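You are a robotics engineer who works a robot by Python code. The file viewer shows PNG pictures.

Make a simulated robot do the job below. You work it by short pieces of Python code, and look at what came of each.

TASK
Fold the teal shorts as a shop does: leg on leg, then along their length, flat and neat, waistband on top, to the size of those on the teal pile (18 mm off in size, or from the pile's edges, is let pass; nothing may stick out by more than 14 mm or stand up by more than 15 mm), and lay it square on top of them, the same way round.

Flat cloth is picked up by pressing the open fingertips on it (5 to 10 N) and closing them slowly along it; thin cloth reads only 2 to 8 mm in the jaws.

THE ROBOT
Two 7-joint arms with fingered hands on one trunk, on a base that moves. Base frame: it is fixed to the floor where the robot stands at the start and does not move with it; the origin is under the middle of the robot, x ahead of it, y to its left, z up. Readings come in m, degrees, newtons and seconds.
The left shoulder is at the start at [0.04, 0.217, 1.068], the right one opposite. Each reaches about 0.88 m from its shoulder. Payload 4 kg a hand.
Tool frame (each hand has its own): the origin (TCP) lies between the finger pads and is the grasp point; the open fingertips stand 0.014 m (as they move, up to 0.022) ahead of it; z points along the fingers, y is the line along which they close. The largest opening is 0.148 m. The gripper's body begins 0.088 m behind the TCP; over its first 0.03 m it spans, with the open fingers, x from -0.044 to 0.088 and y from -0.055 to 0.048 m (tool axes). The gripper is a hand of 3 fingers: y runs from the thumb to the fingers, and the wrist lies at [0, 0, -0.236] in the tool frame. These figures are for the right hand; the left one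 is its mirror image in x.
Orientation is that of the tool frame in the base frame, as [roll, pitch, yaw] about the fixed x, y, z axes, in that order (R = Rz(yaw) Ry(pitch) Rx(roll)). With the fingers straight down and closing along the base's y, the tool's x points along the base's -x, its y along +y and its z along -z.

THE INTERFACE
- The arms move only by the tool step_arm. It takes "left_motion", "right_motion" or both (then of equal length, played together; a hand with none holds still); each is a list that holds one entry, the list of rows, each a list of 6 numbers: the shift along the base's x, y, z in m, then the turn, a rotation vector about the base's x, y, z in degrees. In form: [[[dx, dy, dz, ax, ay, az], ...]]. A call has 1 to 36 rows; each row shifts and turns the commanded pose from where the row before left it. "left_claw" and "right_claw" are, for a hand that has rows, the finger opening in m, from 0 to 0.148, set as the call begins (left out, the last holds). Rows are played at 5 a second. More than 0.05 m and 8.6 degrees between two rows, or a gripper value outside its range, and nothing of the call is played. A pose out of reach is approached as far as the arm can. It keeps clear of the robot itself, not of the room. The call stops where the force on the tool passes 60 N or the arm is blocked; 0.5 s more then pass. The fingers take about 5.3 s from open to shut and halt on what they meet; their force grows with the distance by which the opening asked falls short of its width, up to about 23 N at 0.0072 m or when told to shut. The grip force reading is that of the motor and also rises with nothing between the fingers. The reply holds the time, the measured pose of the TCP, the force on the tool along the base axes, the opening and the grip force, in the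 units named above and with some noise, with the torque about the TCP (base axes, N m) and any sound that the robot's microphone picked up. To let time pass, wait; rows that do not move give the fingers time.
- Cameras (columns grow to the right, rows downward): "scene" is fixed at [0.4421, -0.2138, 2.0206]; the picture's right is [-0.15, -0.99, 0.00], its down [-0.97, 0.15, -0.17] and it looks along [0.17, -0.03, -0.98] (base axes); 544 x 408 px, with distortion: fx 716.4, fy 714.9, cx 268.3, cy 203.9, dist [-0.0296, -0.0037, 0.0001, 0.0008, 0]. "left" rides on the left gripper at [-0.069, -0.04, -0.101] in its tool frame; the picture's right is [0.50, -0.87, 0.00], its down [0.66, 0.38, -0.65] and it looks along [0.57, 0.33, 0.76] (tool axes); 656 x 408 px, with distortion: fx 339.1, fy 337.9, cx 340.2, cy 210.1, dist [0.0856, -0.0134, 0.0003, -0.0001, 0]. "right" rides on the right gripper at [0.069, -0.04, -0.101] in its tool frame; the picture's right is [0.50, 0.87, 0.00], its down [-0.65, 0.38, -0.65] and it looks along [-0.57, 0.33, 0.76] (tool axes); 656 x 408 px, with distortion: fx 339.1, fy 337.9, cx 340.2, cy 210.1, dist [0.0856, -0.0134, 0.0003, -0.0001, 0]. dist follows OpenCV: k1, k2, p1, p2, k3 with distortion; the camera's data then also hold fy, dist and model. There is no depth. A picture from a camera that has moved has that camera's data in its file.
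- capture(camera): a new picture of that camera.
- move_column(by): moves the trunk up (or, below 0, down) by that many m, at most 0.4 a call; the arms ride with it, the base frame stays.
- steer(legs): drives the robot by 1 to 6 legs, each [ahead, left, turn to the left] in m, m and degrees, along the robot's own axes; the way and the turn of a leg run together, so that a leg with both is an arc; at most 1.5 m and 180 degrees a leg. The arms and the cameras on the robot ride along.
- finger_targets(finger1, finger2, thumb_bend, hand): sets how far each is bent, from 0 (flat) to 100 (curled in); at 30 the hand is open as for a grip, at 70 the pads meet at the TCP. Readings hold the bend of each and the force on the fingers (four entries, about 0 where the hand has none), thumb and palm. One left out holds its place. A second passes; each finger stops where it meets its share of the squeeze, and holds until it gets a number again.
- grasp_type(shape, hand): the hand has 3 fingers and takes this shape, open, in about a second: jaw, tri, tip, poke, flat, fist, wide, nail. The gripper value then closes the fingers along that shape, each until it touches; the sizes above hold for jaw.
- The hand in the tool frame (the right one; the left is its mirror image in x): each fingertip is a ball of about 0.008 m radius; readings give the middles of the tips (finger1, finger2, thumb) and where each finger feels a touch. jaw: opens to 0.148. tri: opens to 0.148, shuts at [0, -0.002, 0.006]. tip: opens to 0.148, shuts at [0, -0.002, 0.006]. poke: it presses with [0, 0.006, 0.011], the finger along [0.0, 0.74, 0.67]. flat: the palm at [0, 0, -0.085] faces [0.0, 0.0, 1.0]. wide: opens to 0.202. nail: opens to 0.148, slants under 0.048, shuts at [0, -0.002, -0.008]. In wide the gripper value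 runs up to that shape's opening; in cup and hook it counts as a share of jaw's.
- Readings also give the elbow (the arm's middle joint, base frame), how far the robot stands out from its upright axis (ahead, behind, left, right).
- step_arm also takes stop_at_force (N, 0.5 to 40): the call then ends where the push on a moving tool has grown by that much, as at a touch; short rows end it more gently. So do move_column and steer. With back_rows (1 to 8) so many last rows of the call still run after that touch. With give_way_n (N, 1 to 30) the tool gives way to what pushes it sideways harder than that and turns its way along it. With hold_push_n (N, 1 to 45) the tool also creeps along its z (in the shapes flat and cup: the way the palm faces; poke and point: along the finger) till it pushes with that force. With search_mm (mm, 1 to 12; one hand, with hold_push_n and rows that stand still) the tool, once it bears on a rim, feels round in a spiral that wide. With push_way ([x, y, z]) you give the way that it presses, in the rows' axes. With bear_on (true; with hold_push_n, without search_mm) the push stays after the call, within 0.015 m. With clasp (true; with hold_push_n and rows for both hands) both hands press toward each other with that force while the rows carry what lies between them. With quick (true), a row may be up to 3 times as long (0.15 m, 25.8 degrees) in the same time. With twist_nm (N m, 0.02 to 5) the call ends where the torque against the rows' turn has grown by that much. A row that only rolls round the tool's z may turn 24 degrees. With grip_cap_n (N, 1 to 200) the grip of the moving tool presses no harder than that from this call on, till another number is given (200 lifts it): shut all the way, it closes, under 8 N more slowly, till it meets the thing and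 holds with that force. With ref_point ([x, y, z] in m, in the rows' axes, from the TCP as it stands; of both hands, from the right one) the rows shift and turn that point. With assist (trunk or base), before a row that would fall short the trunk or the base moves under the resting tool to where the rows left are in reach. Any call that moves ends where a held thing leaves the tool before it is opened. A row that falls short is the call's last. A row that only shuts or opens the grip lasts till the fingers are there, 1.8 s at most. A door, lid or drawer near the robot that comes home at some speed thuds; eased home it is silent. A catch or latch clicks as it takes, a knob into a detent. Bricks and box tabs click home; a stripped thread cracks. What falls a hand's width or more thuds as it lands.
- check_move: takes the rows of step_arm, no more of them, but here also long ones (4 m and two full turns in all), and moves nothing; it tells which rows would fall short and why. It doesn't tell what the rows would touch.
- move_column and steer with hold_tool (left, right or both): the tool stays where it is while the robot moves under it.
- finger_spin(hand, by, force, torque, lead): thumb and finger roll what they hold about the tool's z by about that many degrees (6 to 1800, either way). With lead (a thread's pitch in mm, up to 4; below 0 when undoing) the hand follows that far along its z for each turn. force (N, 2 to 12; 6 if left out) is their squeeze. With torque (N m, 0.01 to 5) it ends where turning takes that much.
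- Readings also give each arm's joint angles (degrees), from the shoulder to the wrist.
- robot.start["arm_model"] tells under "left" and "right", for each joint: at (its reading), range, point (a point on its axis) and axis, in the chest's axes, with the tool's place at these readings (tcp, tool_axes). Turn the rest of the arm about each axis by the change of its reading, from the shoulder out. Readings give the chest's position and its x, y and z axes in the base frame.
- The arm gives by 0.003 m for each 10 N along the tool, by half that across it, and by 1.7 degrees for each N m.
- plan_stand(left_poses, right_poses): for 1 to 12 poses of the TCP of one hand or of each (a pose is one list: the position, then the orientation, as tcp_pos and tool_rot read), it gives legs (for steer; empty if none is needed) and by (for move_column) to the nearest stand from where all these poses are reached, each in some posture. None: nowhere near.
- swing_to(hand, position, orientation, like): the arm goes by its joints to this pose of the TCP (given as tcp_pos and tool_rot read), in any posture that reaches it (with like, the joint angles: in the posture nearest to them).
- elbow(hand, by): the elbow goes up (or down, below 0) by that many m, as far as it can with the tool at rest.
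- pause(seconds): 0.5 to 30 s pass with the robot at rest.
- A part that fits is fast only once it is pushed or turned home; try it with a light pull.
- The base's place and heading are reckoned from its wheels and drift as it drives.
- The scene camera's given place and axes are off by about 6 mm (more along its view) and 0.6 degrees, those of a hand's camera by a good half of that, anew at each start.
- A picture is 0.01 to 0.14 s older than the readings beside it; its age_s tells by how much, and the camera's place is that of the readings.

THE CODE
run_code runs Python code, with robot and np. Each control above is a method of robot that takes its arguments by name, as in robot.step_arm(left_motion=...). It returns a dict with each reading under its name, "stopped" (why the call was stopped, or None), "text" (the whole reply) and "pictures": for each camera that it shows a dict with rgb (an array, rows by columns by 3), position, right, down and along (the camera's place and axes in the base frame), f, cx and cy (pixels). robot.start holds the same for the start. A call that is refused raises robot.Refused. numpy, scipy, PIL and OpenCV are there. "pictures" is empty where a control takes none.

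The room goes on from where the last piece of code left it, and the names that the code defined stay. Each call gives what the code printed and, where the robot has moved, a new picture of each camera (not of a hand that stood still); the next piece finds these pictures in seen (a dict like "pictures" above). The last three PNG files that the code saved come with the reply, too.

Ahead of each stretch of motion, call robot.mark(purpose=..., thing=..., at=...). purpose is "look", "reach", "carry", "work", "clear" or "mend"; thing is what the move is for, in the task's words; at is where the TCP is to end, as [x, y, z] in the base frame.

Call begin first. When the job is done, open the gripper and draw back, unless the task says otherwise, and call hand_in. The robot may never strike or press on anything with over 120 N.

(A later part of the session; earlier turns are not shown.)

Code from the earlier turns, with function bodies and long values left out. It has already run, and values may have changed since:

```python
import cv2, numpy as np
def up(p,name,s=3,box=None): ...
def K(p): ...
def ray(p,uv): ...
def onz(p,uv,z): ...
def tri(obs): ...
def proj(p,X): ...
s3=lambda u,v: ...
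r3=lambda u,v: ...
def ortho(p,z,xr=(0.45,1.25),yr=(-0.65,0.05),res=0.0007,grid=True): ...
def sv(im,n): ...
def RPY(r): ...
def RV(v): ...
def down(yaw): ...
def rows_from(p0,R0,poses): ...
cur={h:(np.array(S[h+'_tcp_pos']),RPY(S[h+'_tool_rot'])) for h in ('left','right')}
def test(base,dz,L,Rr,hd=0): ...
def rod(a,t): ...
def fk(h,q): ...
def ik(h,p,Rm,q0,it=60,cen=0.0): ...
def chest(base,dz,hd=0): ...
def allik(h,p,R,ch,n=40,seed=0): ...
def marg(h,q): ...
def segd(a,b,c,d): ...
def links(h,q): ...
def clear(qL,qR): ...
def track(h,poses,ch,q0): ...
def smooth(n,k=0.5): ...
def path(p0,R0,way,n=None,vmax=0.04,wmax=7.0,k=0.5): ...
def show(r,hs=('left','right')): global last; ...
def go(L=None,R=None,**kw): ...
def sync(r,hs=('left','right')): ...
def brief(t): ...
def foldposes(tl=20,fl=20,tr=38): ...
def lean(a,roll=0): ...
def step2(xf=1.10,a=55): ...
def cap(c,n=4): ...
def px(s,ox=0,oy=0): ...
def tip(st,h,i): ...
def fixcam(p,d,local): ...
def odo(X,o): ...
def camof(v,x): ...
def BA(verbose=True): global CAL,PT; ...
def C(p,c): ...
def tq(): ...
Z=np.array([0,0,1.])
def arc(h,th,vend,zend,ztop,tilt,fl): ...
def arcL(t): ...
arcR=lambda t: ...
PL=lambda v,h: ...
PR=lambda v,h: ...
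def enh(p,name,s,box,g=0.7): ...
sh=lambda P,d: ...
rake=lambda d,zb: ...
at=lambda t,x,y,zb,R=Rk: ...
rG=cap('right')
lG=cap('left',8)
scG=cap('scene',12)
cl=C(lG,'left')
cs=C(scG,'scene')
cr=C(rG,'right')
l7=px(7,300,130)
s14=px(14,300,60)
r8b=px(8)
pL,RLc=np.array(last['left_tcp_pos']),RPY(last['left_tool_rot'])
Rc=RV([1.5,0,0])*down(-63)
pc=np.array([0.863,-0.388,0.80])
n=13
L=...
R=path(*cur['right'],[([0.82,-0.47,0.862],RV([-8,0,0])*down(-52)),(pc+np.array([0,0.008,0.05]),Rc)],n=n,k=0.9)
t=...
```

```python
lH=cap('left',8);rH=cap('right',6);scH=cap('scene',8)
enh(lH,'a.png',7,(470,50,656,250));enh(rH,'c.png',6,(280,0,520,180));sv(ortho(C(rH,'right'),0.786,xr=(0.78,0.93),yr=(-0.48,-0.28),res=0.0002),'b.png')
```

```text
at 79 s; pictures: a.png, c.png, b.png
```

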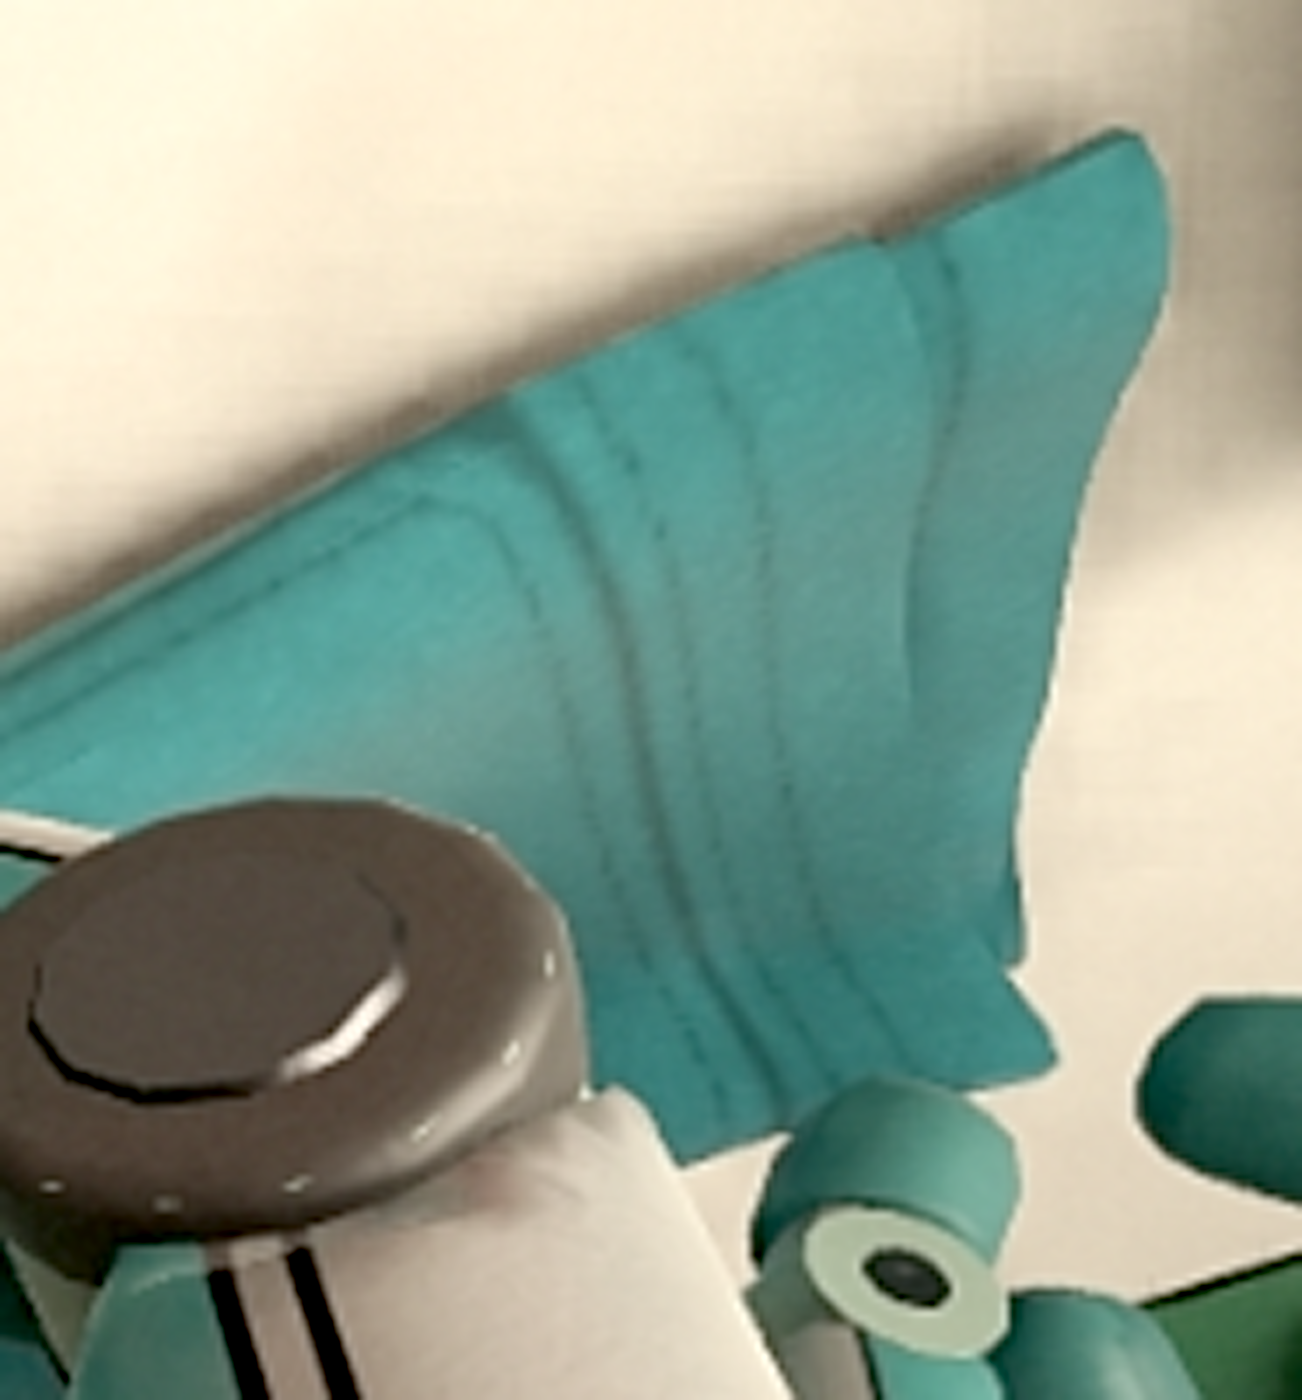

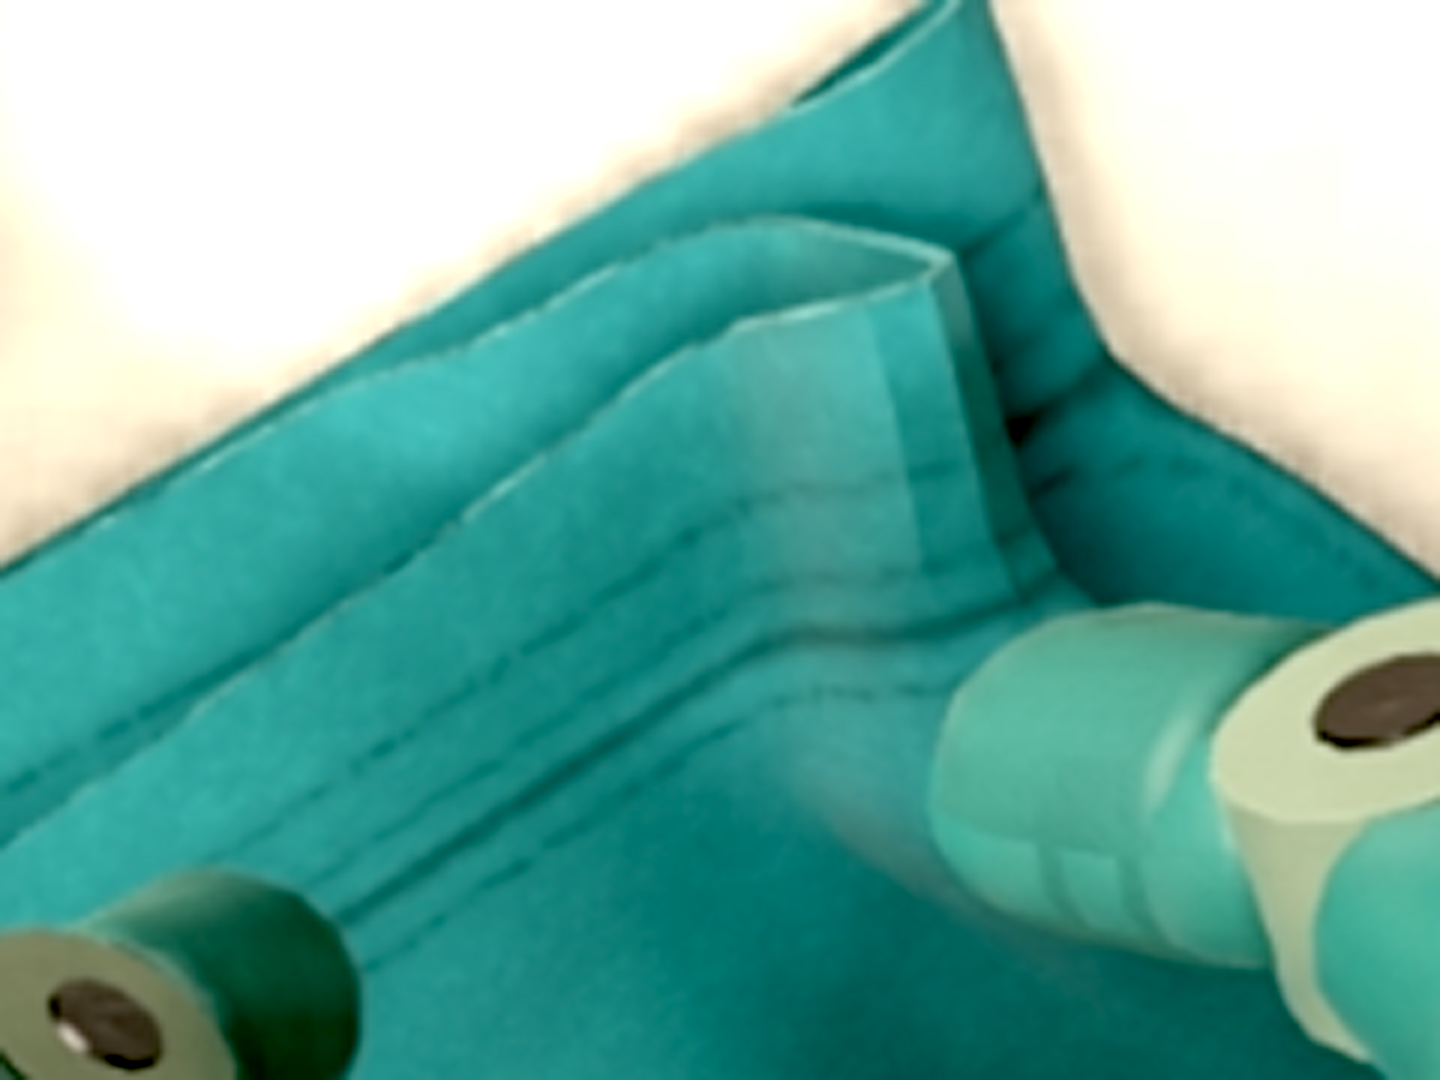

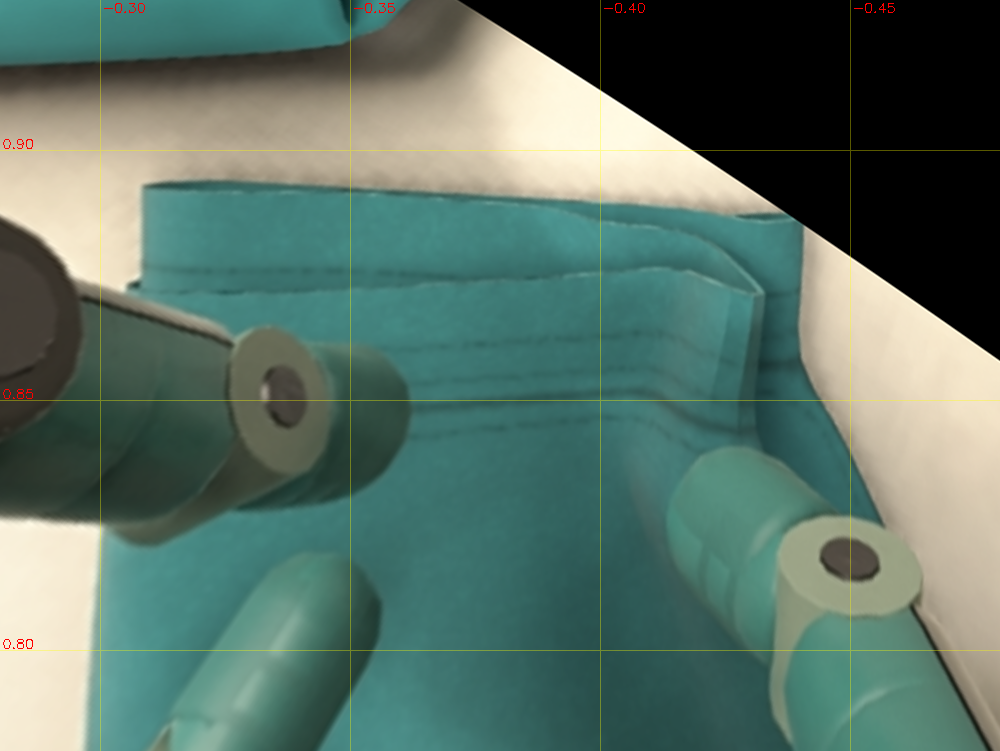

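```python
sync(last,['right'])
R=[(np.array(p),Rc) for p in [(0.8635,-0.3785,0.841),(0.864,-0.378,0.828),(0.864,-0.380,0.818),(0.864,-0.384,0.810),(0.864,-0.387,0.804)]]
robot.mark(purpose='mend',thing='teal shorts, bend the waistband corner flat',at=[0.864,-0.387,0.80])
r=go(R=R);tq()
r=go(R=[cur['right']]*6,hold_push_n=6);tq()
for i in range(3):print(tip(last,'right',i))
enh(cap('right'),'c.png',6,(250,40,520,240));enh(cap('left'),'a.png',7,(470,50,656,250))
```

```text
t 80.4 stopped None base [0.2554, -0.2845, 0.3] chest [0.2581, -0.2857, 1.0665]
right [0.8639, -0.3865, 0.8041] [-179.3, 1.5, -63.0] F [0.0, -0.1, 1.1] w 0.037 gf 0.1 bend [50.0, 68.0, 68.0] ff [0.0, 0.0, 0.0, 0.0, 0.1, 0.0]
   tips [[0.0387, 0.0213, 0.0057], [-0.0109, 0.0066, 0.0064], [-0.0004, -0.0118, 0.0055]] q [85.8, 17.4, -86.2, 65.4, -128.5, 108.3, -13.5] elb [0.651, -0.581, 1.043]
[[0.2, 0.8, 1.0], [-0.06, 0.03, -0.03], [0.0, -0.1, 1.1], [0.06, 0.01, 0.02]]
t 81.7 stopped None base [0.2554, -0.2845, 0.3] chest [0.2577, -0.2855, 1.0665]
right [0.864, -0.3864, 0.8011] [-179.2, 1.3, -63.0] F [0.1, 0.1, 4.8] w 0.0366 gf 0.1 bend [50.0, 68.0, 68.0] ff [0.1, 0.1, 0.0, 0.1, 0.0, 0.1]
   tips [[0.0387, 0.0213, 0.0057], [-0.0109, 0.0066, 0.0064], [-0.0004, -0.0118, 0.0055]] q [85.5, 17.3, -86.3, 65.2, -128.6, 108.0, -13.3] elb [0.651, -0.58, 1.041]
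[[0.2, 0.8, 0.9], [-0.07, 0.03, -0.02], [0.1, 0.1, 4.8], [-0.07, 0.01, 0.02]]
[ 0.8626 -0.4304  0.7942]
[ 0.8532 -0.3795  0.7949]
[ 0.8743 -0.3805  0.7958]
at 82 s; pictures: scene, right, c.png, a.png
```

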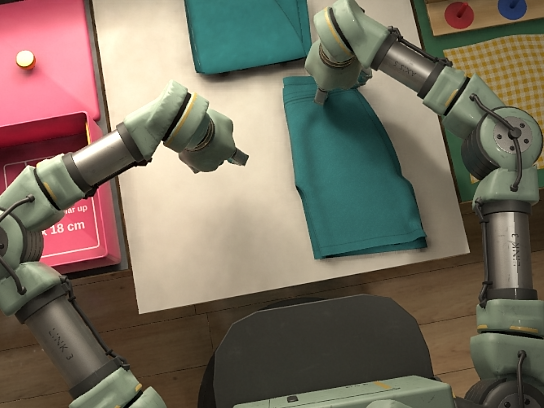

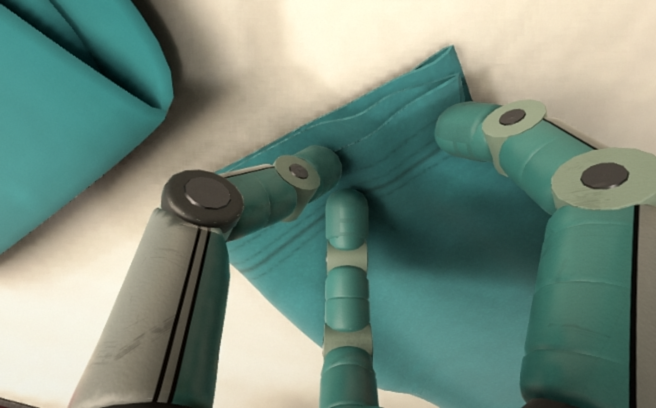

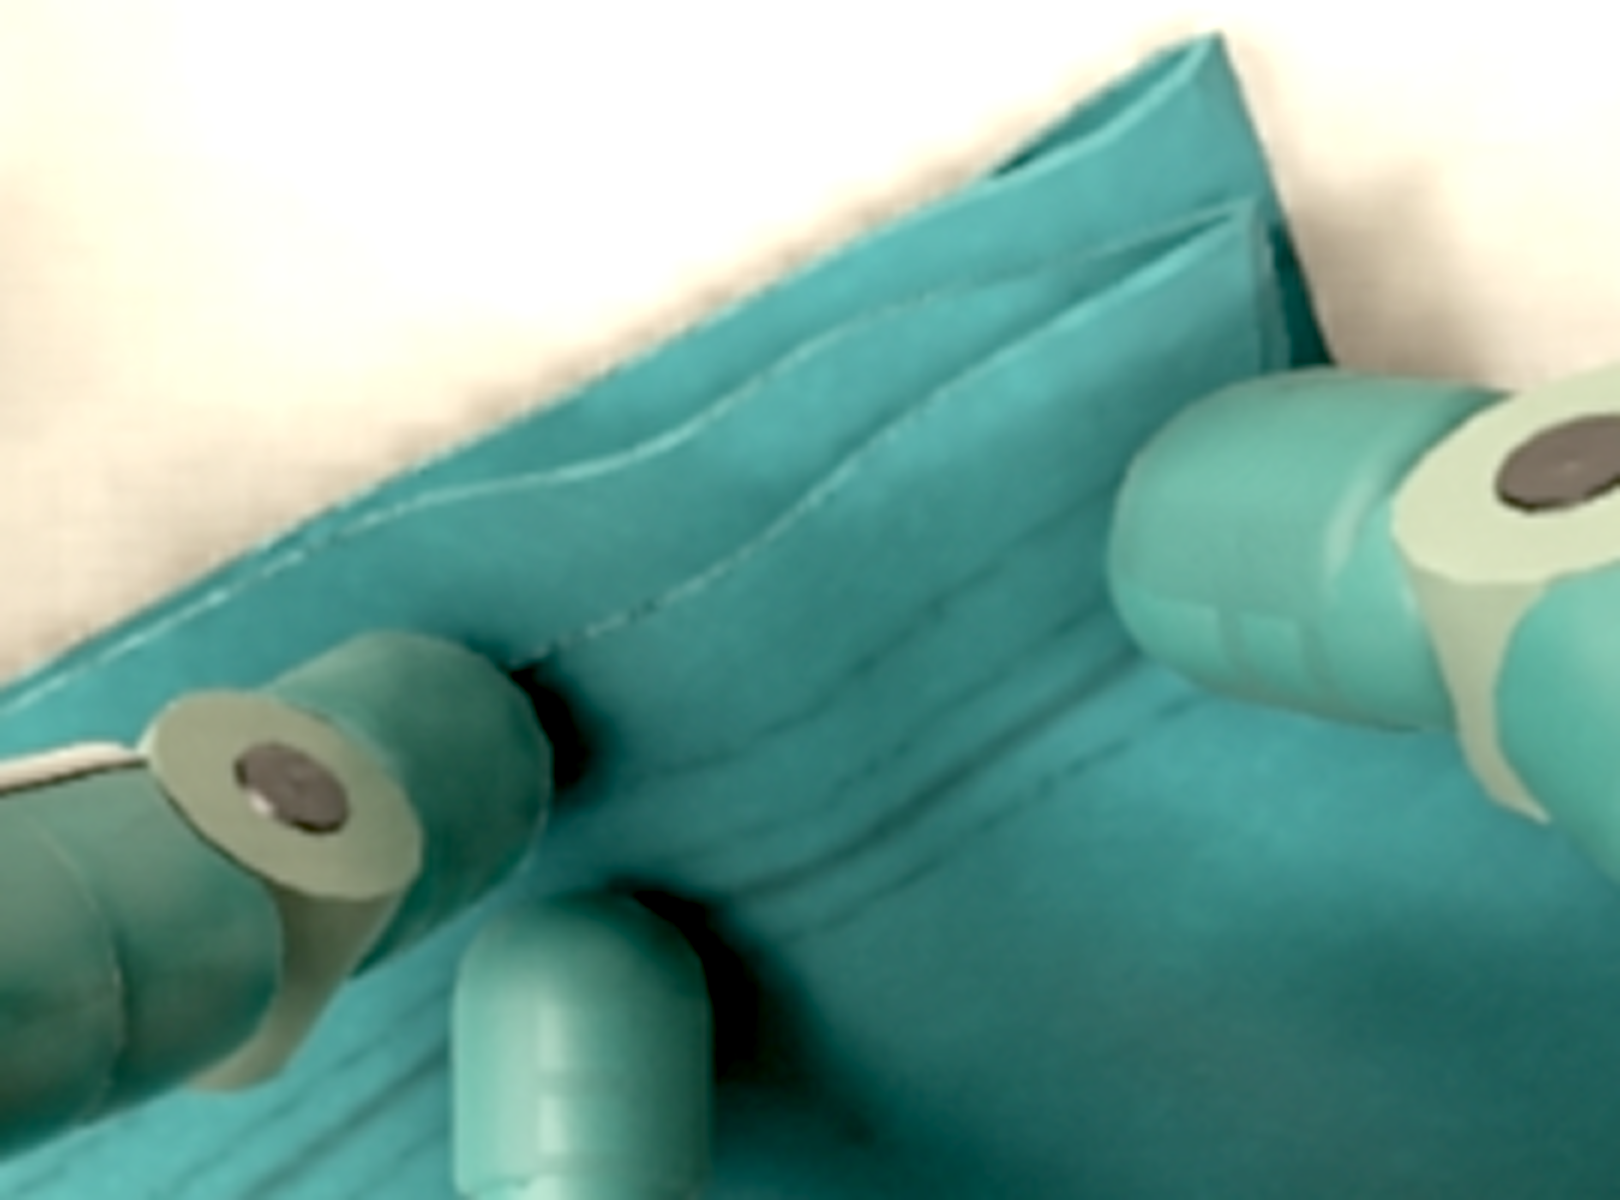

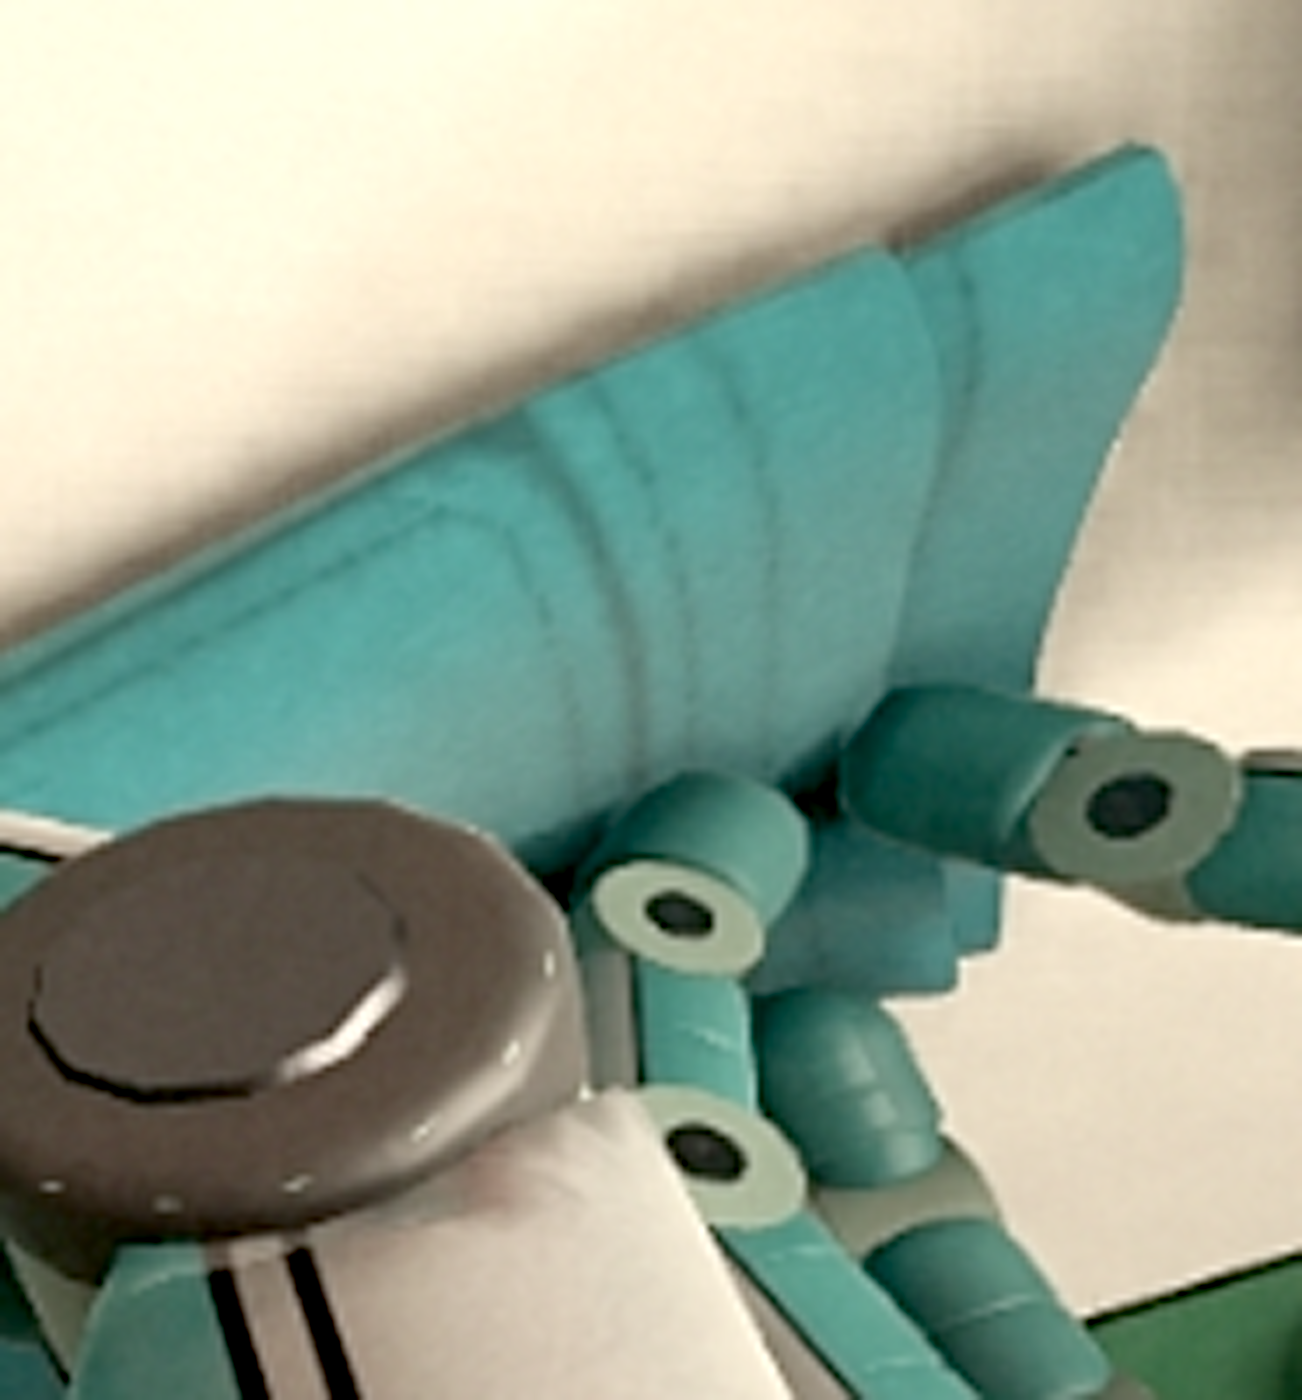

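```python
r=robot.finger_targets(finger1=55,hand='right');show(r,['right']);tq()
for i in range(3):print(tip(last,'right',i))
enh(cap('right'),'c.png',6,(250,40,520,240));enh(cap('left'),'a.png',7,(470,50,656,250))
```

```text
t 82.6 stopped None base [0.2554, -0.2845, 0.3] chest [0.2576, -0.2856, 1.0665]
right [0.8638, -0.3867, 0.801] [-179.2, 1.3, -63.0] F [0.0, -0.9, 4.8] w 0.0303 gf 0.0 bend [54.0, 68.0, 68.0] ff [0.0, 0.0, 0.0, 0.1, 0.0, 0.1]
   tips [[0.0338, 0.0196, 0.0059], [-0.0109, 0.0066, 0.0064], [-0.0004, -0.0118, 0.0055]] q [85.5, 17.3, -86.4, 65.3, -128.7, 108.0, -13.3] elb [0.651, -0.58, 1.041]
[[0.3, 0.9, 0.9], [-0.08, 0.04, -0.03], [0.0, -0.9, 4.8], [0.01, 0.01, 0.02]]
[ 0.8617 -0.4255  0.7941]
[ 0.853  -0.3798  0.7948]
[ 0.8741 -0.3808  0.7957]
at 83 s; pictures: scene, right, c.png, a.png
```

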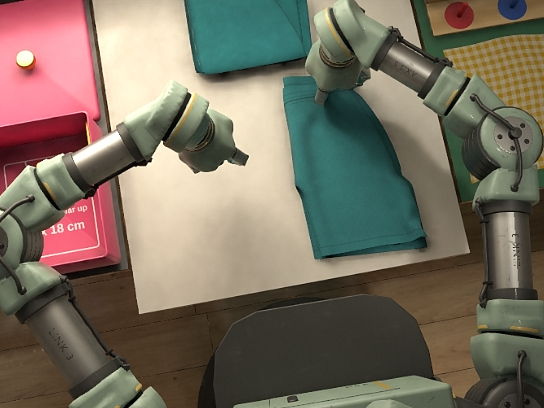

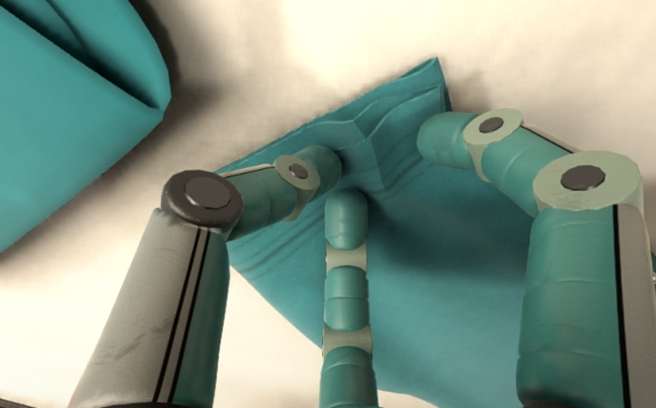

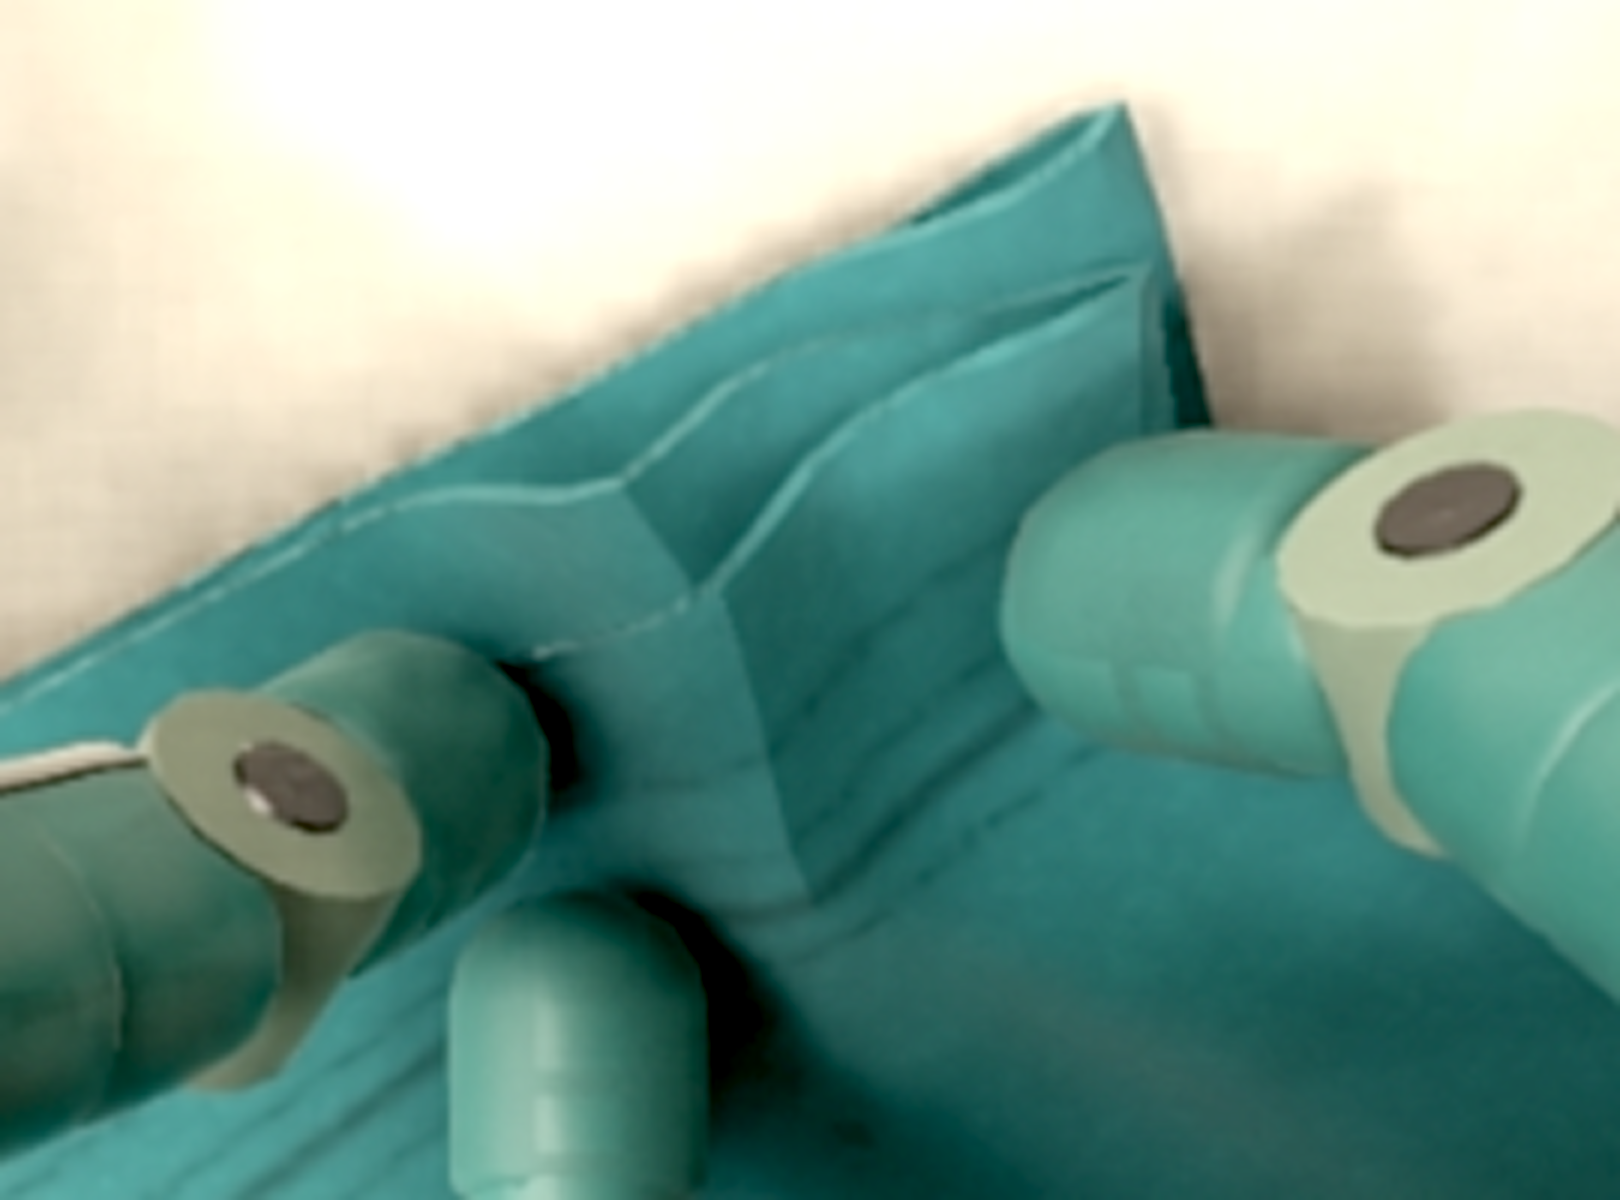

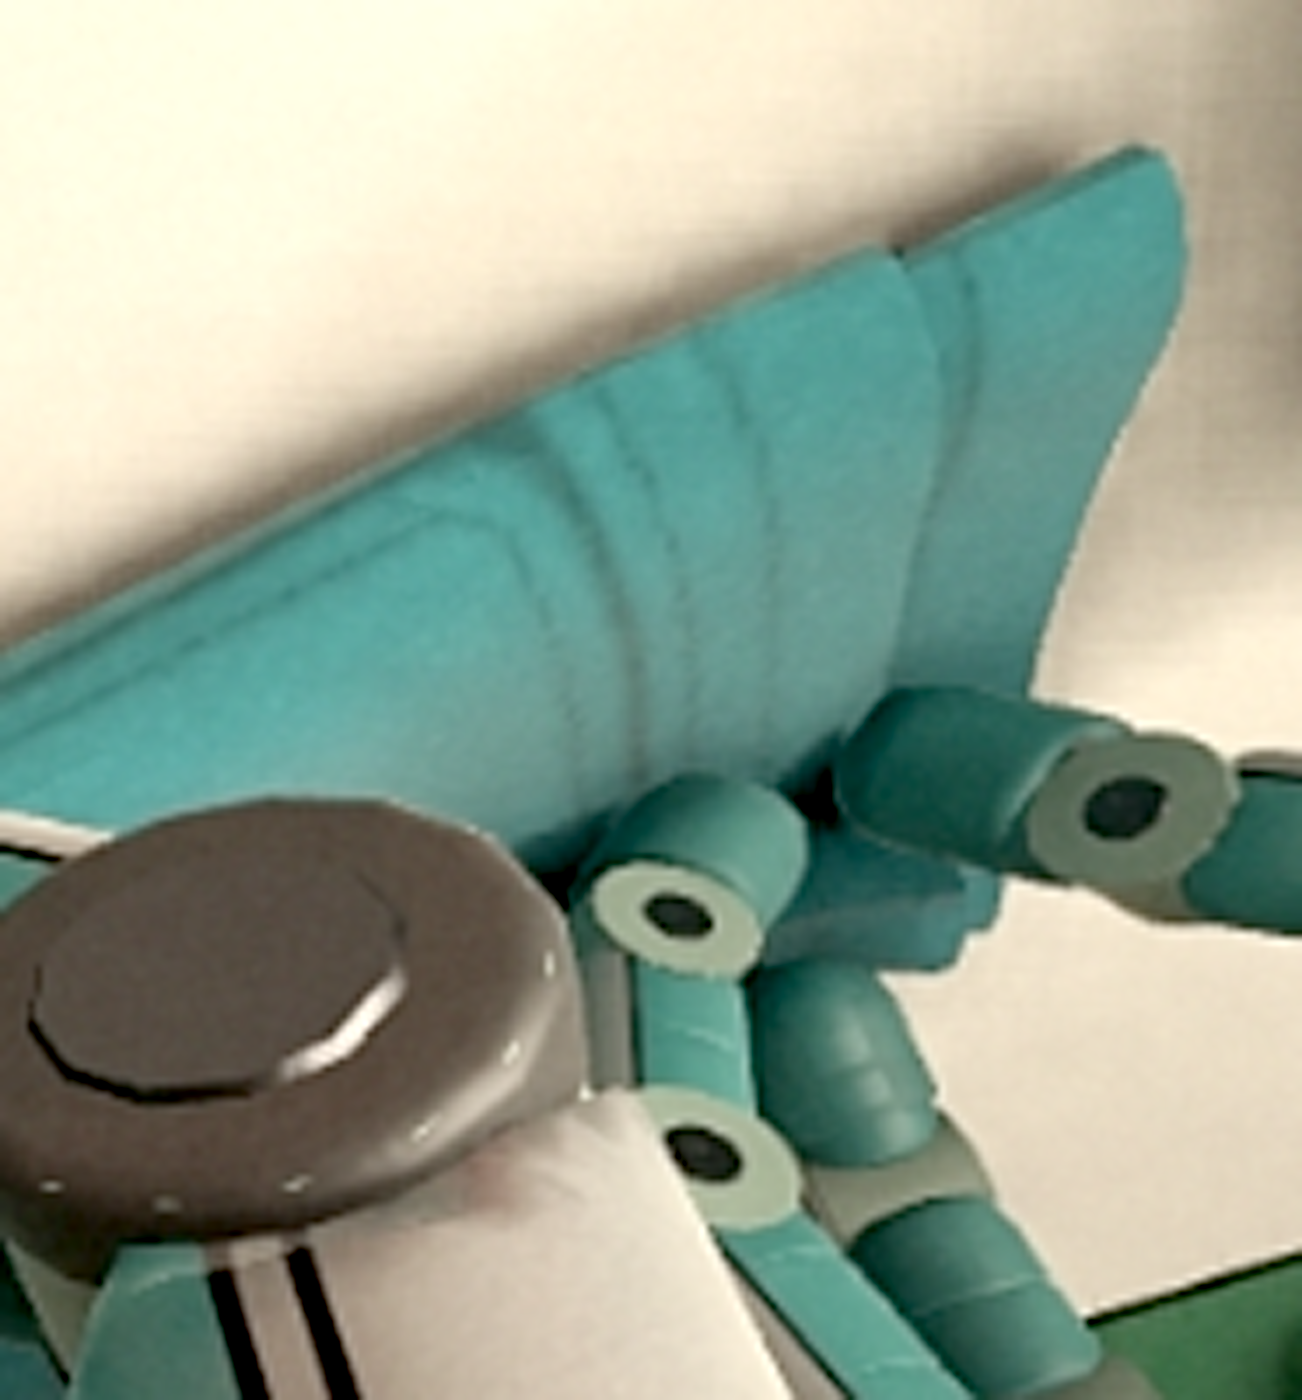

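```python
p0=np.array(last['right_tcp_pos']);cur['right']=(p0-Z*0.001,RPY(last['right_tool_rot']))
r=go(R=[(p0+Z*d,cur['right'][1]) for d in (0.004,0.013,0.024,0.030)]);tq()
lH=cap('left',8);rH=cap('right',6)
enh(rH,'c.png',6,(250,0,520,200));enh(lH,'a.png',7,(470,50,656,250))
```

```text
t 84.2 stopped stopped in row 4 (right hand): the held thing left the tool; the commanded pose is now the measured one base [0.2554, -0.2845, 0.3] chest [0.2581, -0.2857, 1.0665]
right [0.8638, -0.3865, 0.8292] [-179.2, 1.5, -63.1] F [0.0, -0.3, -0.6] w 0.0285 gf 0.1 bend [55.0, 68.0, 68.0] ff [0.0, 0.1, 0.0, 0.1, 0.0, 0.1]
   tips [[0.031, 0.0188, 0.0059], [-0.0109, 0.0066, 0.0064], [-0.0004, -0.0118, 0.0055]] q [88.5, 17.5, -86.6, 65.7, -127.4, 110.4, -14.2] elb [0.652, -0.581, 1.06]
[[0.1, 0.8, 0.9], [-0.06, 0.01, -0.02], [0.0, -0.3, -0.6], [0.07, 0.0, -0.01]]
at 84 s; pictures: scene, right, c.png, a.png
```

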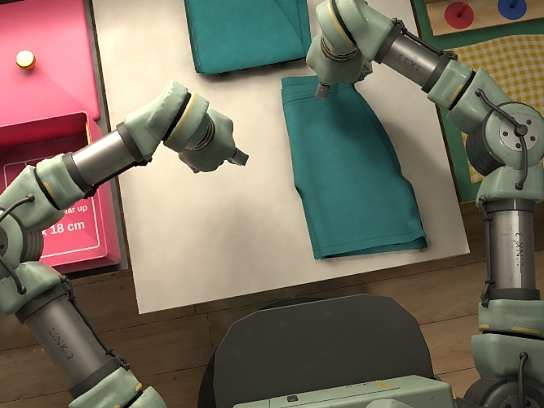

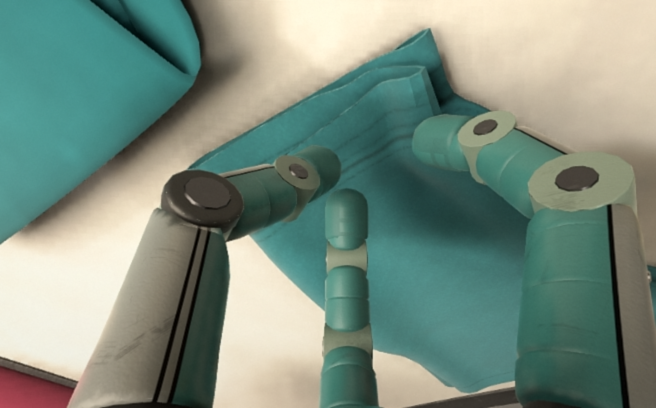

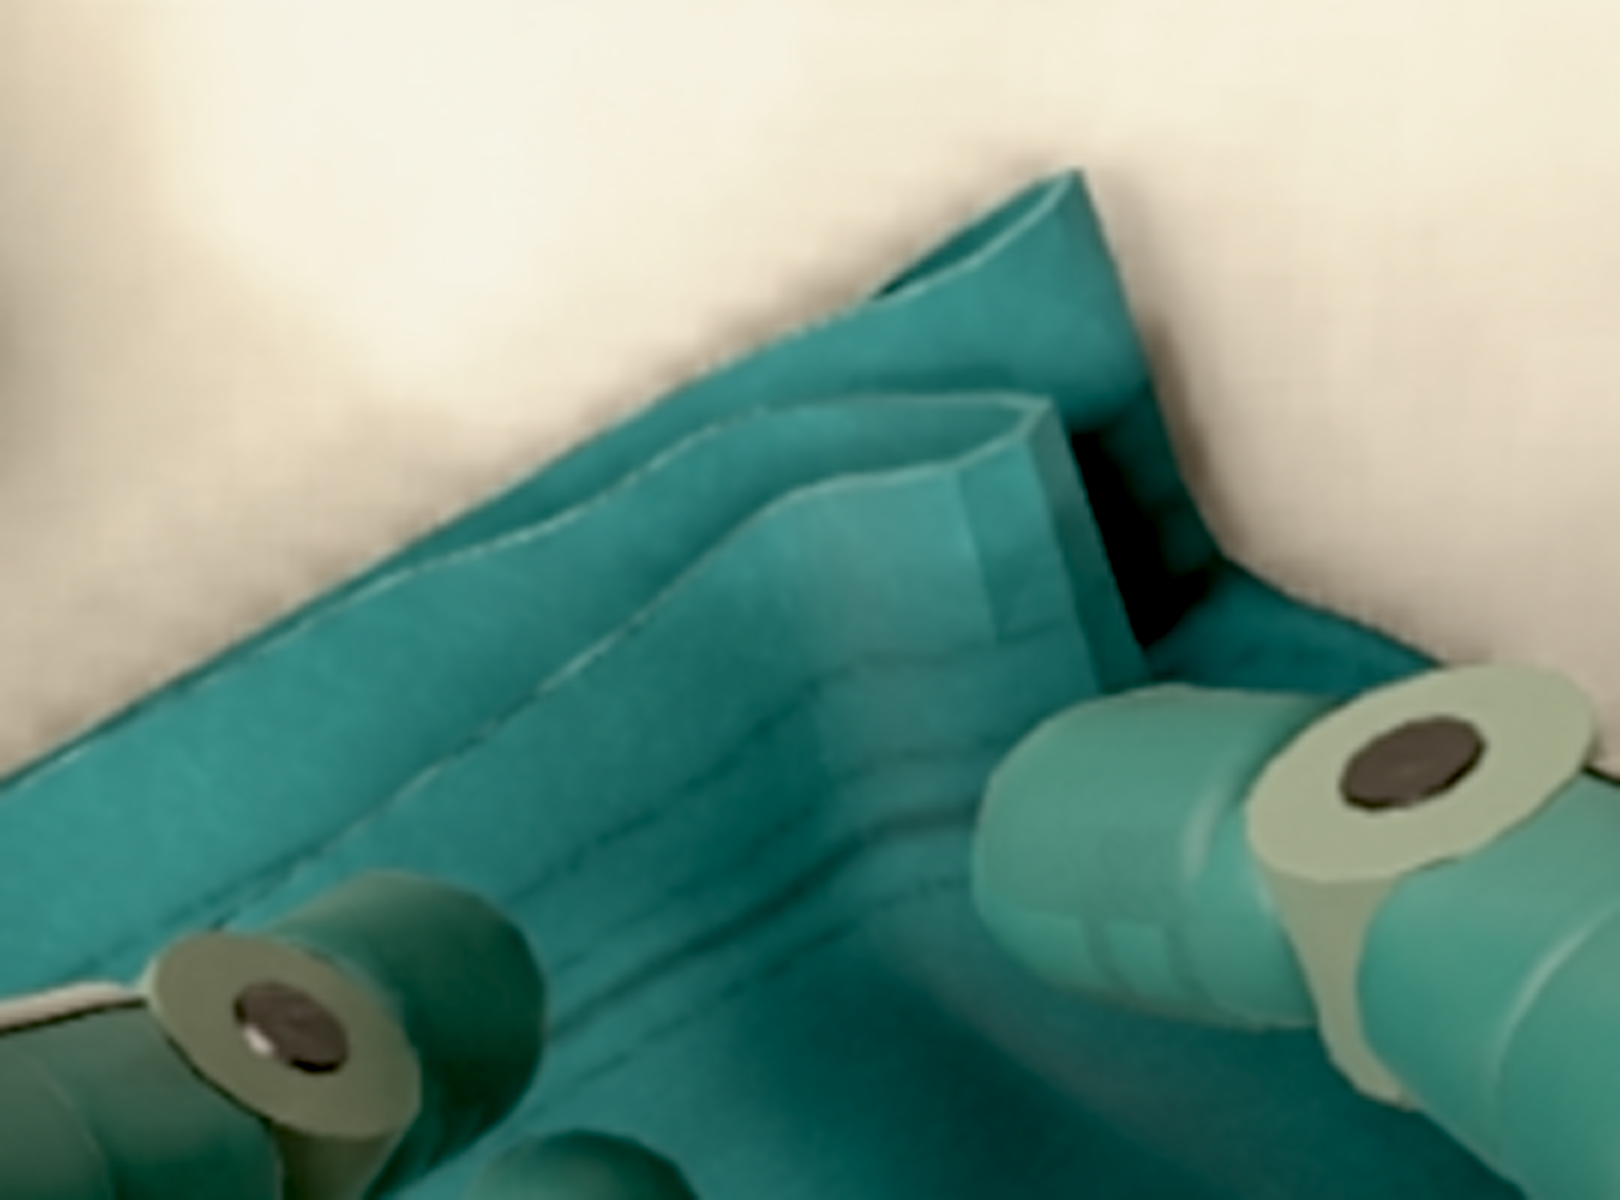

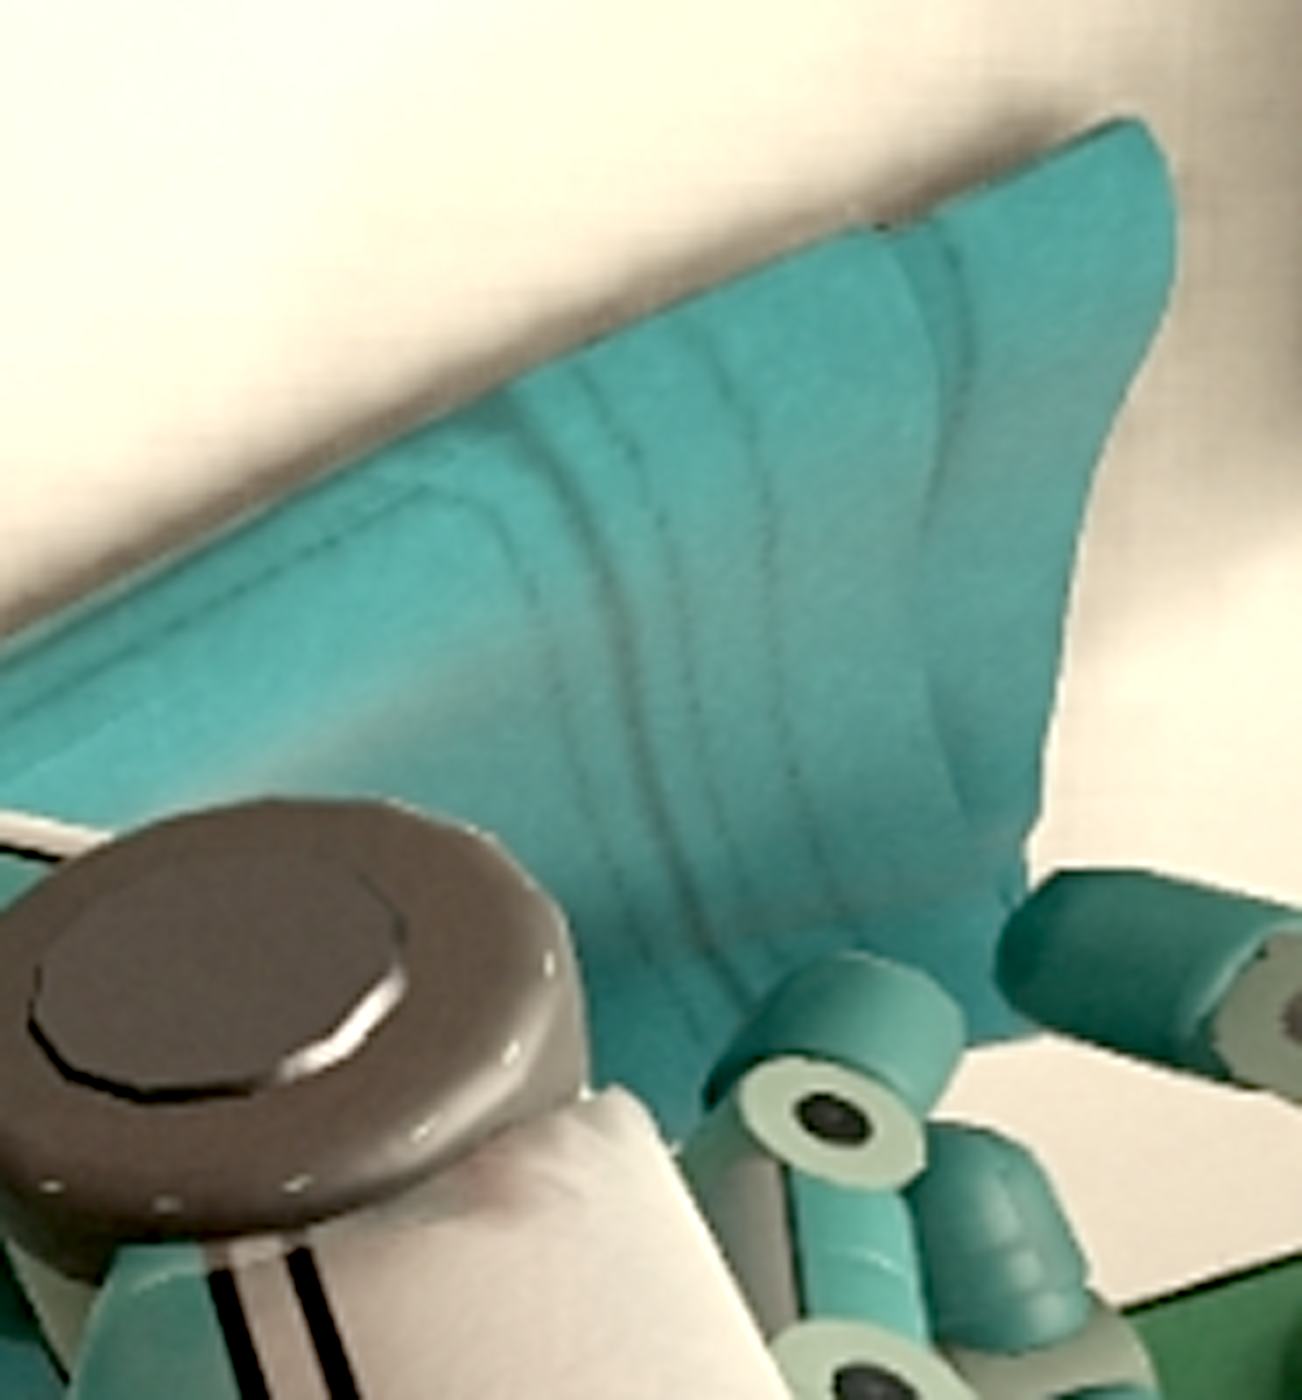

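```python
cr=C(rH,'right');q6=px(6,250,0)
for nm,uv,zs in [('top kink far',(795,495),(0.792,0.796)),('top kink seam',(860,835),(0.792,0.796)),('lower kink',(750,412),(0.788,0.791)),('edge corner',(1050,400),(0.80,0.805)),('top crest',(1030,440),(0.803,0.808)),('bottom corner',(1082,170),(0.783,0.786))]:
    print(nm,[onz(cr,q6(*uv),z) for z in zs])
cl=C(lH,'left');l7b=px(7,470,50)
print('kink at seam',tri([(cr,q6(860,835)),(cl,l7b(705,945))]))
```

```text
top kink far [array([ 0.881 , -0.4141,  0.792 ]), array([ 0.8825, -0.4146,  0.796 ])]
top kink seam [array([ 0.8557, -0.4061,  0.792 ]), array([ 0.858 , -0.4068,  0.796 ])]
lower kink [array([ 0.886 , -0.4137,  0.788 ]), array([ 0.887 , -0.4141,  0.791 ])]
edge corner [array([ 0.8805, -0.4308,  0.8   ]), array([ 0.8826, -0.4308,  0.805 ])]
top crest [array([ 0.8803, -0.4289,  0.803 ]), array([ 0.8823, -0.429 ,  0.808 ])]
bottom corner [array([ 0.8856, -0.4379,  0.783 ]), array([ 0.8866, -0.4377,  0.786 ])]
kink at seam (array([ 0.8531, -0.4059,  0.7893]), [0.001, 0.001])
at 84 s; pictures: none, as the robot has not moved
```

```python
sync(last,['right'])
Rc=RV([1.0,0,0])*down(-70)
robot.mark(purpose='mend',thing='teal shorts, bend the waistband corner flat',at=[0.864,-0.397,0.80])
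r=robot.finger_targets(finger1=58,hand='right')
R=path(*cur['right'],[([0.864,-0.391,0.818],Rc),([0.864,-0.397,0.803],Rc)],n=4)
r=go(R=R);tq()
r=go(R=[cur['right']]*6,hold_push_n=8);tq()
for i in range(3):print(tip(last,'right',i))
enh(cap('right'),'b.png',6,(250,40,520,240))
r=robot.finger_targets(finger1=62,hand='right');show(r,['right']);tq()
for i in range(3):print(tip(last,'right',i))
enh(cap('right'),'c.png',6,(250,40,520,240))
```

```text
t 86.3 stopped None base [0.2554, -0.2845, 0.3] chest [0.2582, -0.2857, 1.0665]
right [0.8642, -0.3971, 0.803] [-179.9, 0.7, -69.8] F [-0.3, 0.0, 0.9] w 0.0241 gf 0.0 bend [57.0, 68.0, 68.0] ff [0.0, 0.1, 0.0, 0.0, 0.0, 0.0]
   tips [[0.0282, 0.0153, 0.0068], [-0.0109, 0.0066, 0.0064], [-0.0004, -0.0118, 0.0055]] q [85.9, 18.1, -86.6, 65.6, -129.0, 109.0, -7.6] elb [0.65, -0.585, 1.044]
[[0.2, 0.7, 0.7], [-0.06, 0.03, -0.02], [-0.3, 0.0, 0.9], [0.08, -0.02, 0.01]]
t 87.7 stopped None base [0.2554, -0.2845, 0.3] chest [0.2572, -0.2854, 1.0666]
right [0.8644, -0.3968, 0.8002] [-179.7, 0.7, -69.8] F [-0.3, 0.3, 7.6] w 0.0237 gf 0.1 bend [57.0, 68.0, 68.0] ff [0.0, 0.1, 0.0, 0.0, 0.1, 0.1]
   tips [[0.0275, 0.0165, 0.006], [-0.0097, 0.0058, 0.006], [0.0003, -0.0114, 0.0059]] q [85.6, 18.1, -86.6, 65.3, -129.1, 108.5, -7.5] elb [0.65, -0.585, 1.041]
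[[0.2, 0.9, 0.7], [-0.08, 0.03, -0.03], [-0.3, 0.3, 7.6], [0.05, 0.06, 0.01]]
[ 0.8584 -0.4282  0.7938]
[ 0.8556 -0.3896  0.7943]
[ 0.8752 -0.3931  0.7944]
t 88.6 stopped None base [0.2554, -0.2845, 0.3] chest [0.257, -0.2855, 1.0665]
right [0.8644, -0.3972, 0.8002] [-179.8, 0.6, -69.8] F [-0.9, -0.5, 8.4] w 0.0174 gf 0.0 bend [61.0, 68.0, 68.0] ff [0.0, 0.0, 0.0, 0.1, 0.1, 0.0]
   tips [[0.0223, 0.0132, 0.0059], [-0.0116, 0.0061, 0.0069], [0.0003, -0.0114, 0.0059]] q [85.6, 18.0, -86.7, 65.2, -129.1, 108.5, -7.6] elb [0.65, -0.585, 1.042]
[[0.4, 0.9, 0.8], [-0.08, 0.06, -0.03], [-0.9, -0.5, 8.4], [0.06, 0.02, 0.03]]
[ 0.8597 -0.4226  0.794 ]
[ 0.8547 -0.3883  0.7934]
[ 0.8752 -0.3935  0.7943]
at 89 s; pictures: scene, right, b.png, c.png
```

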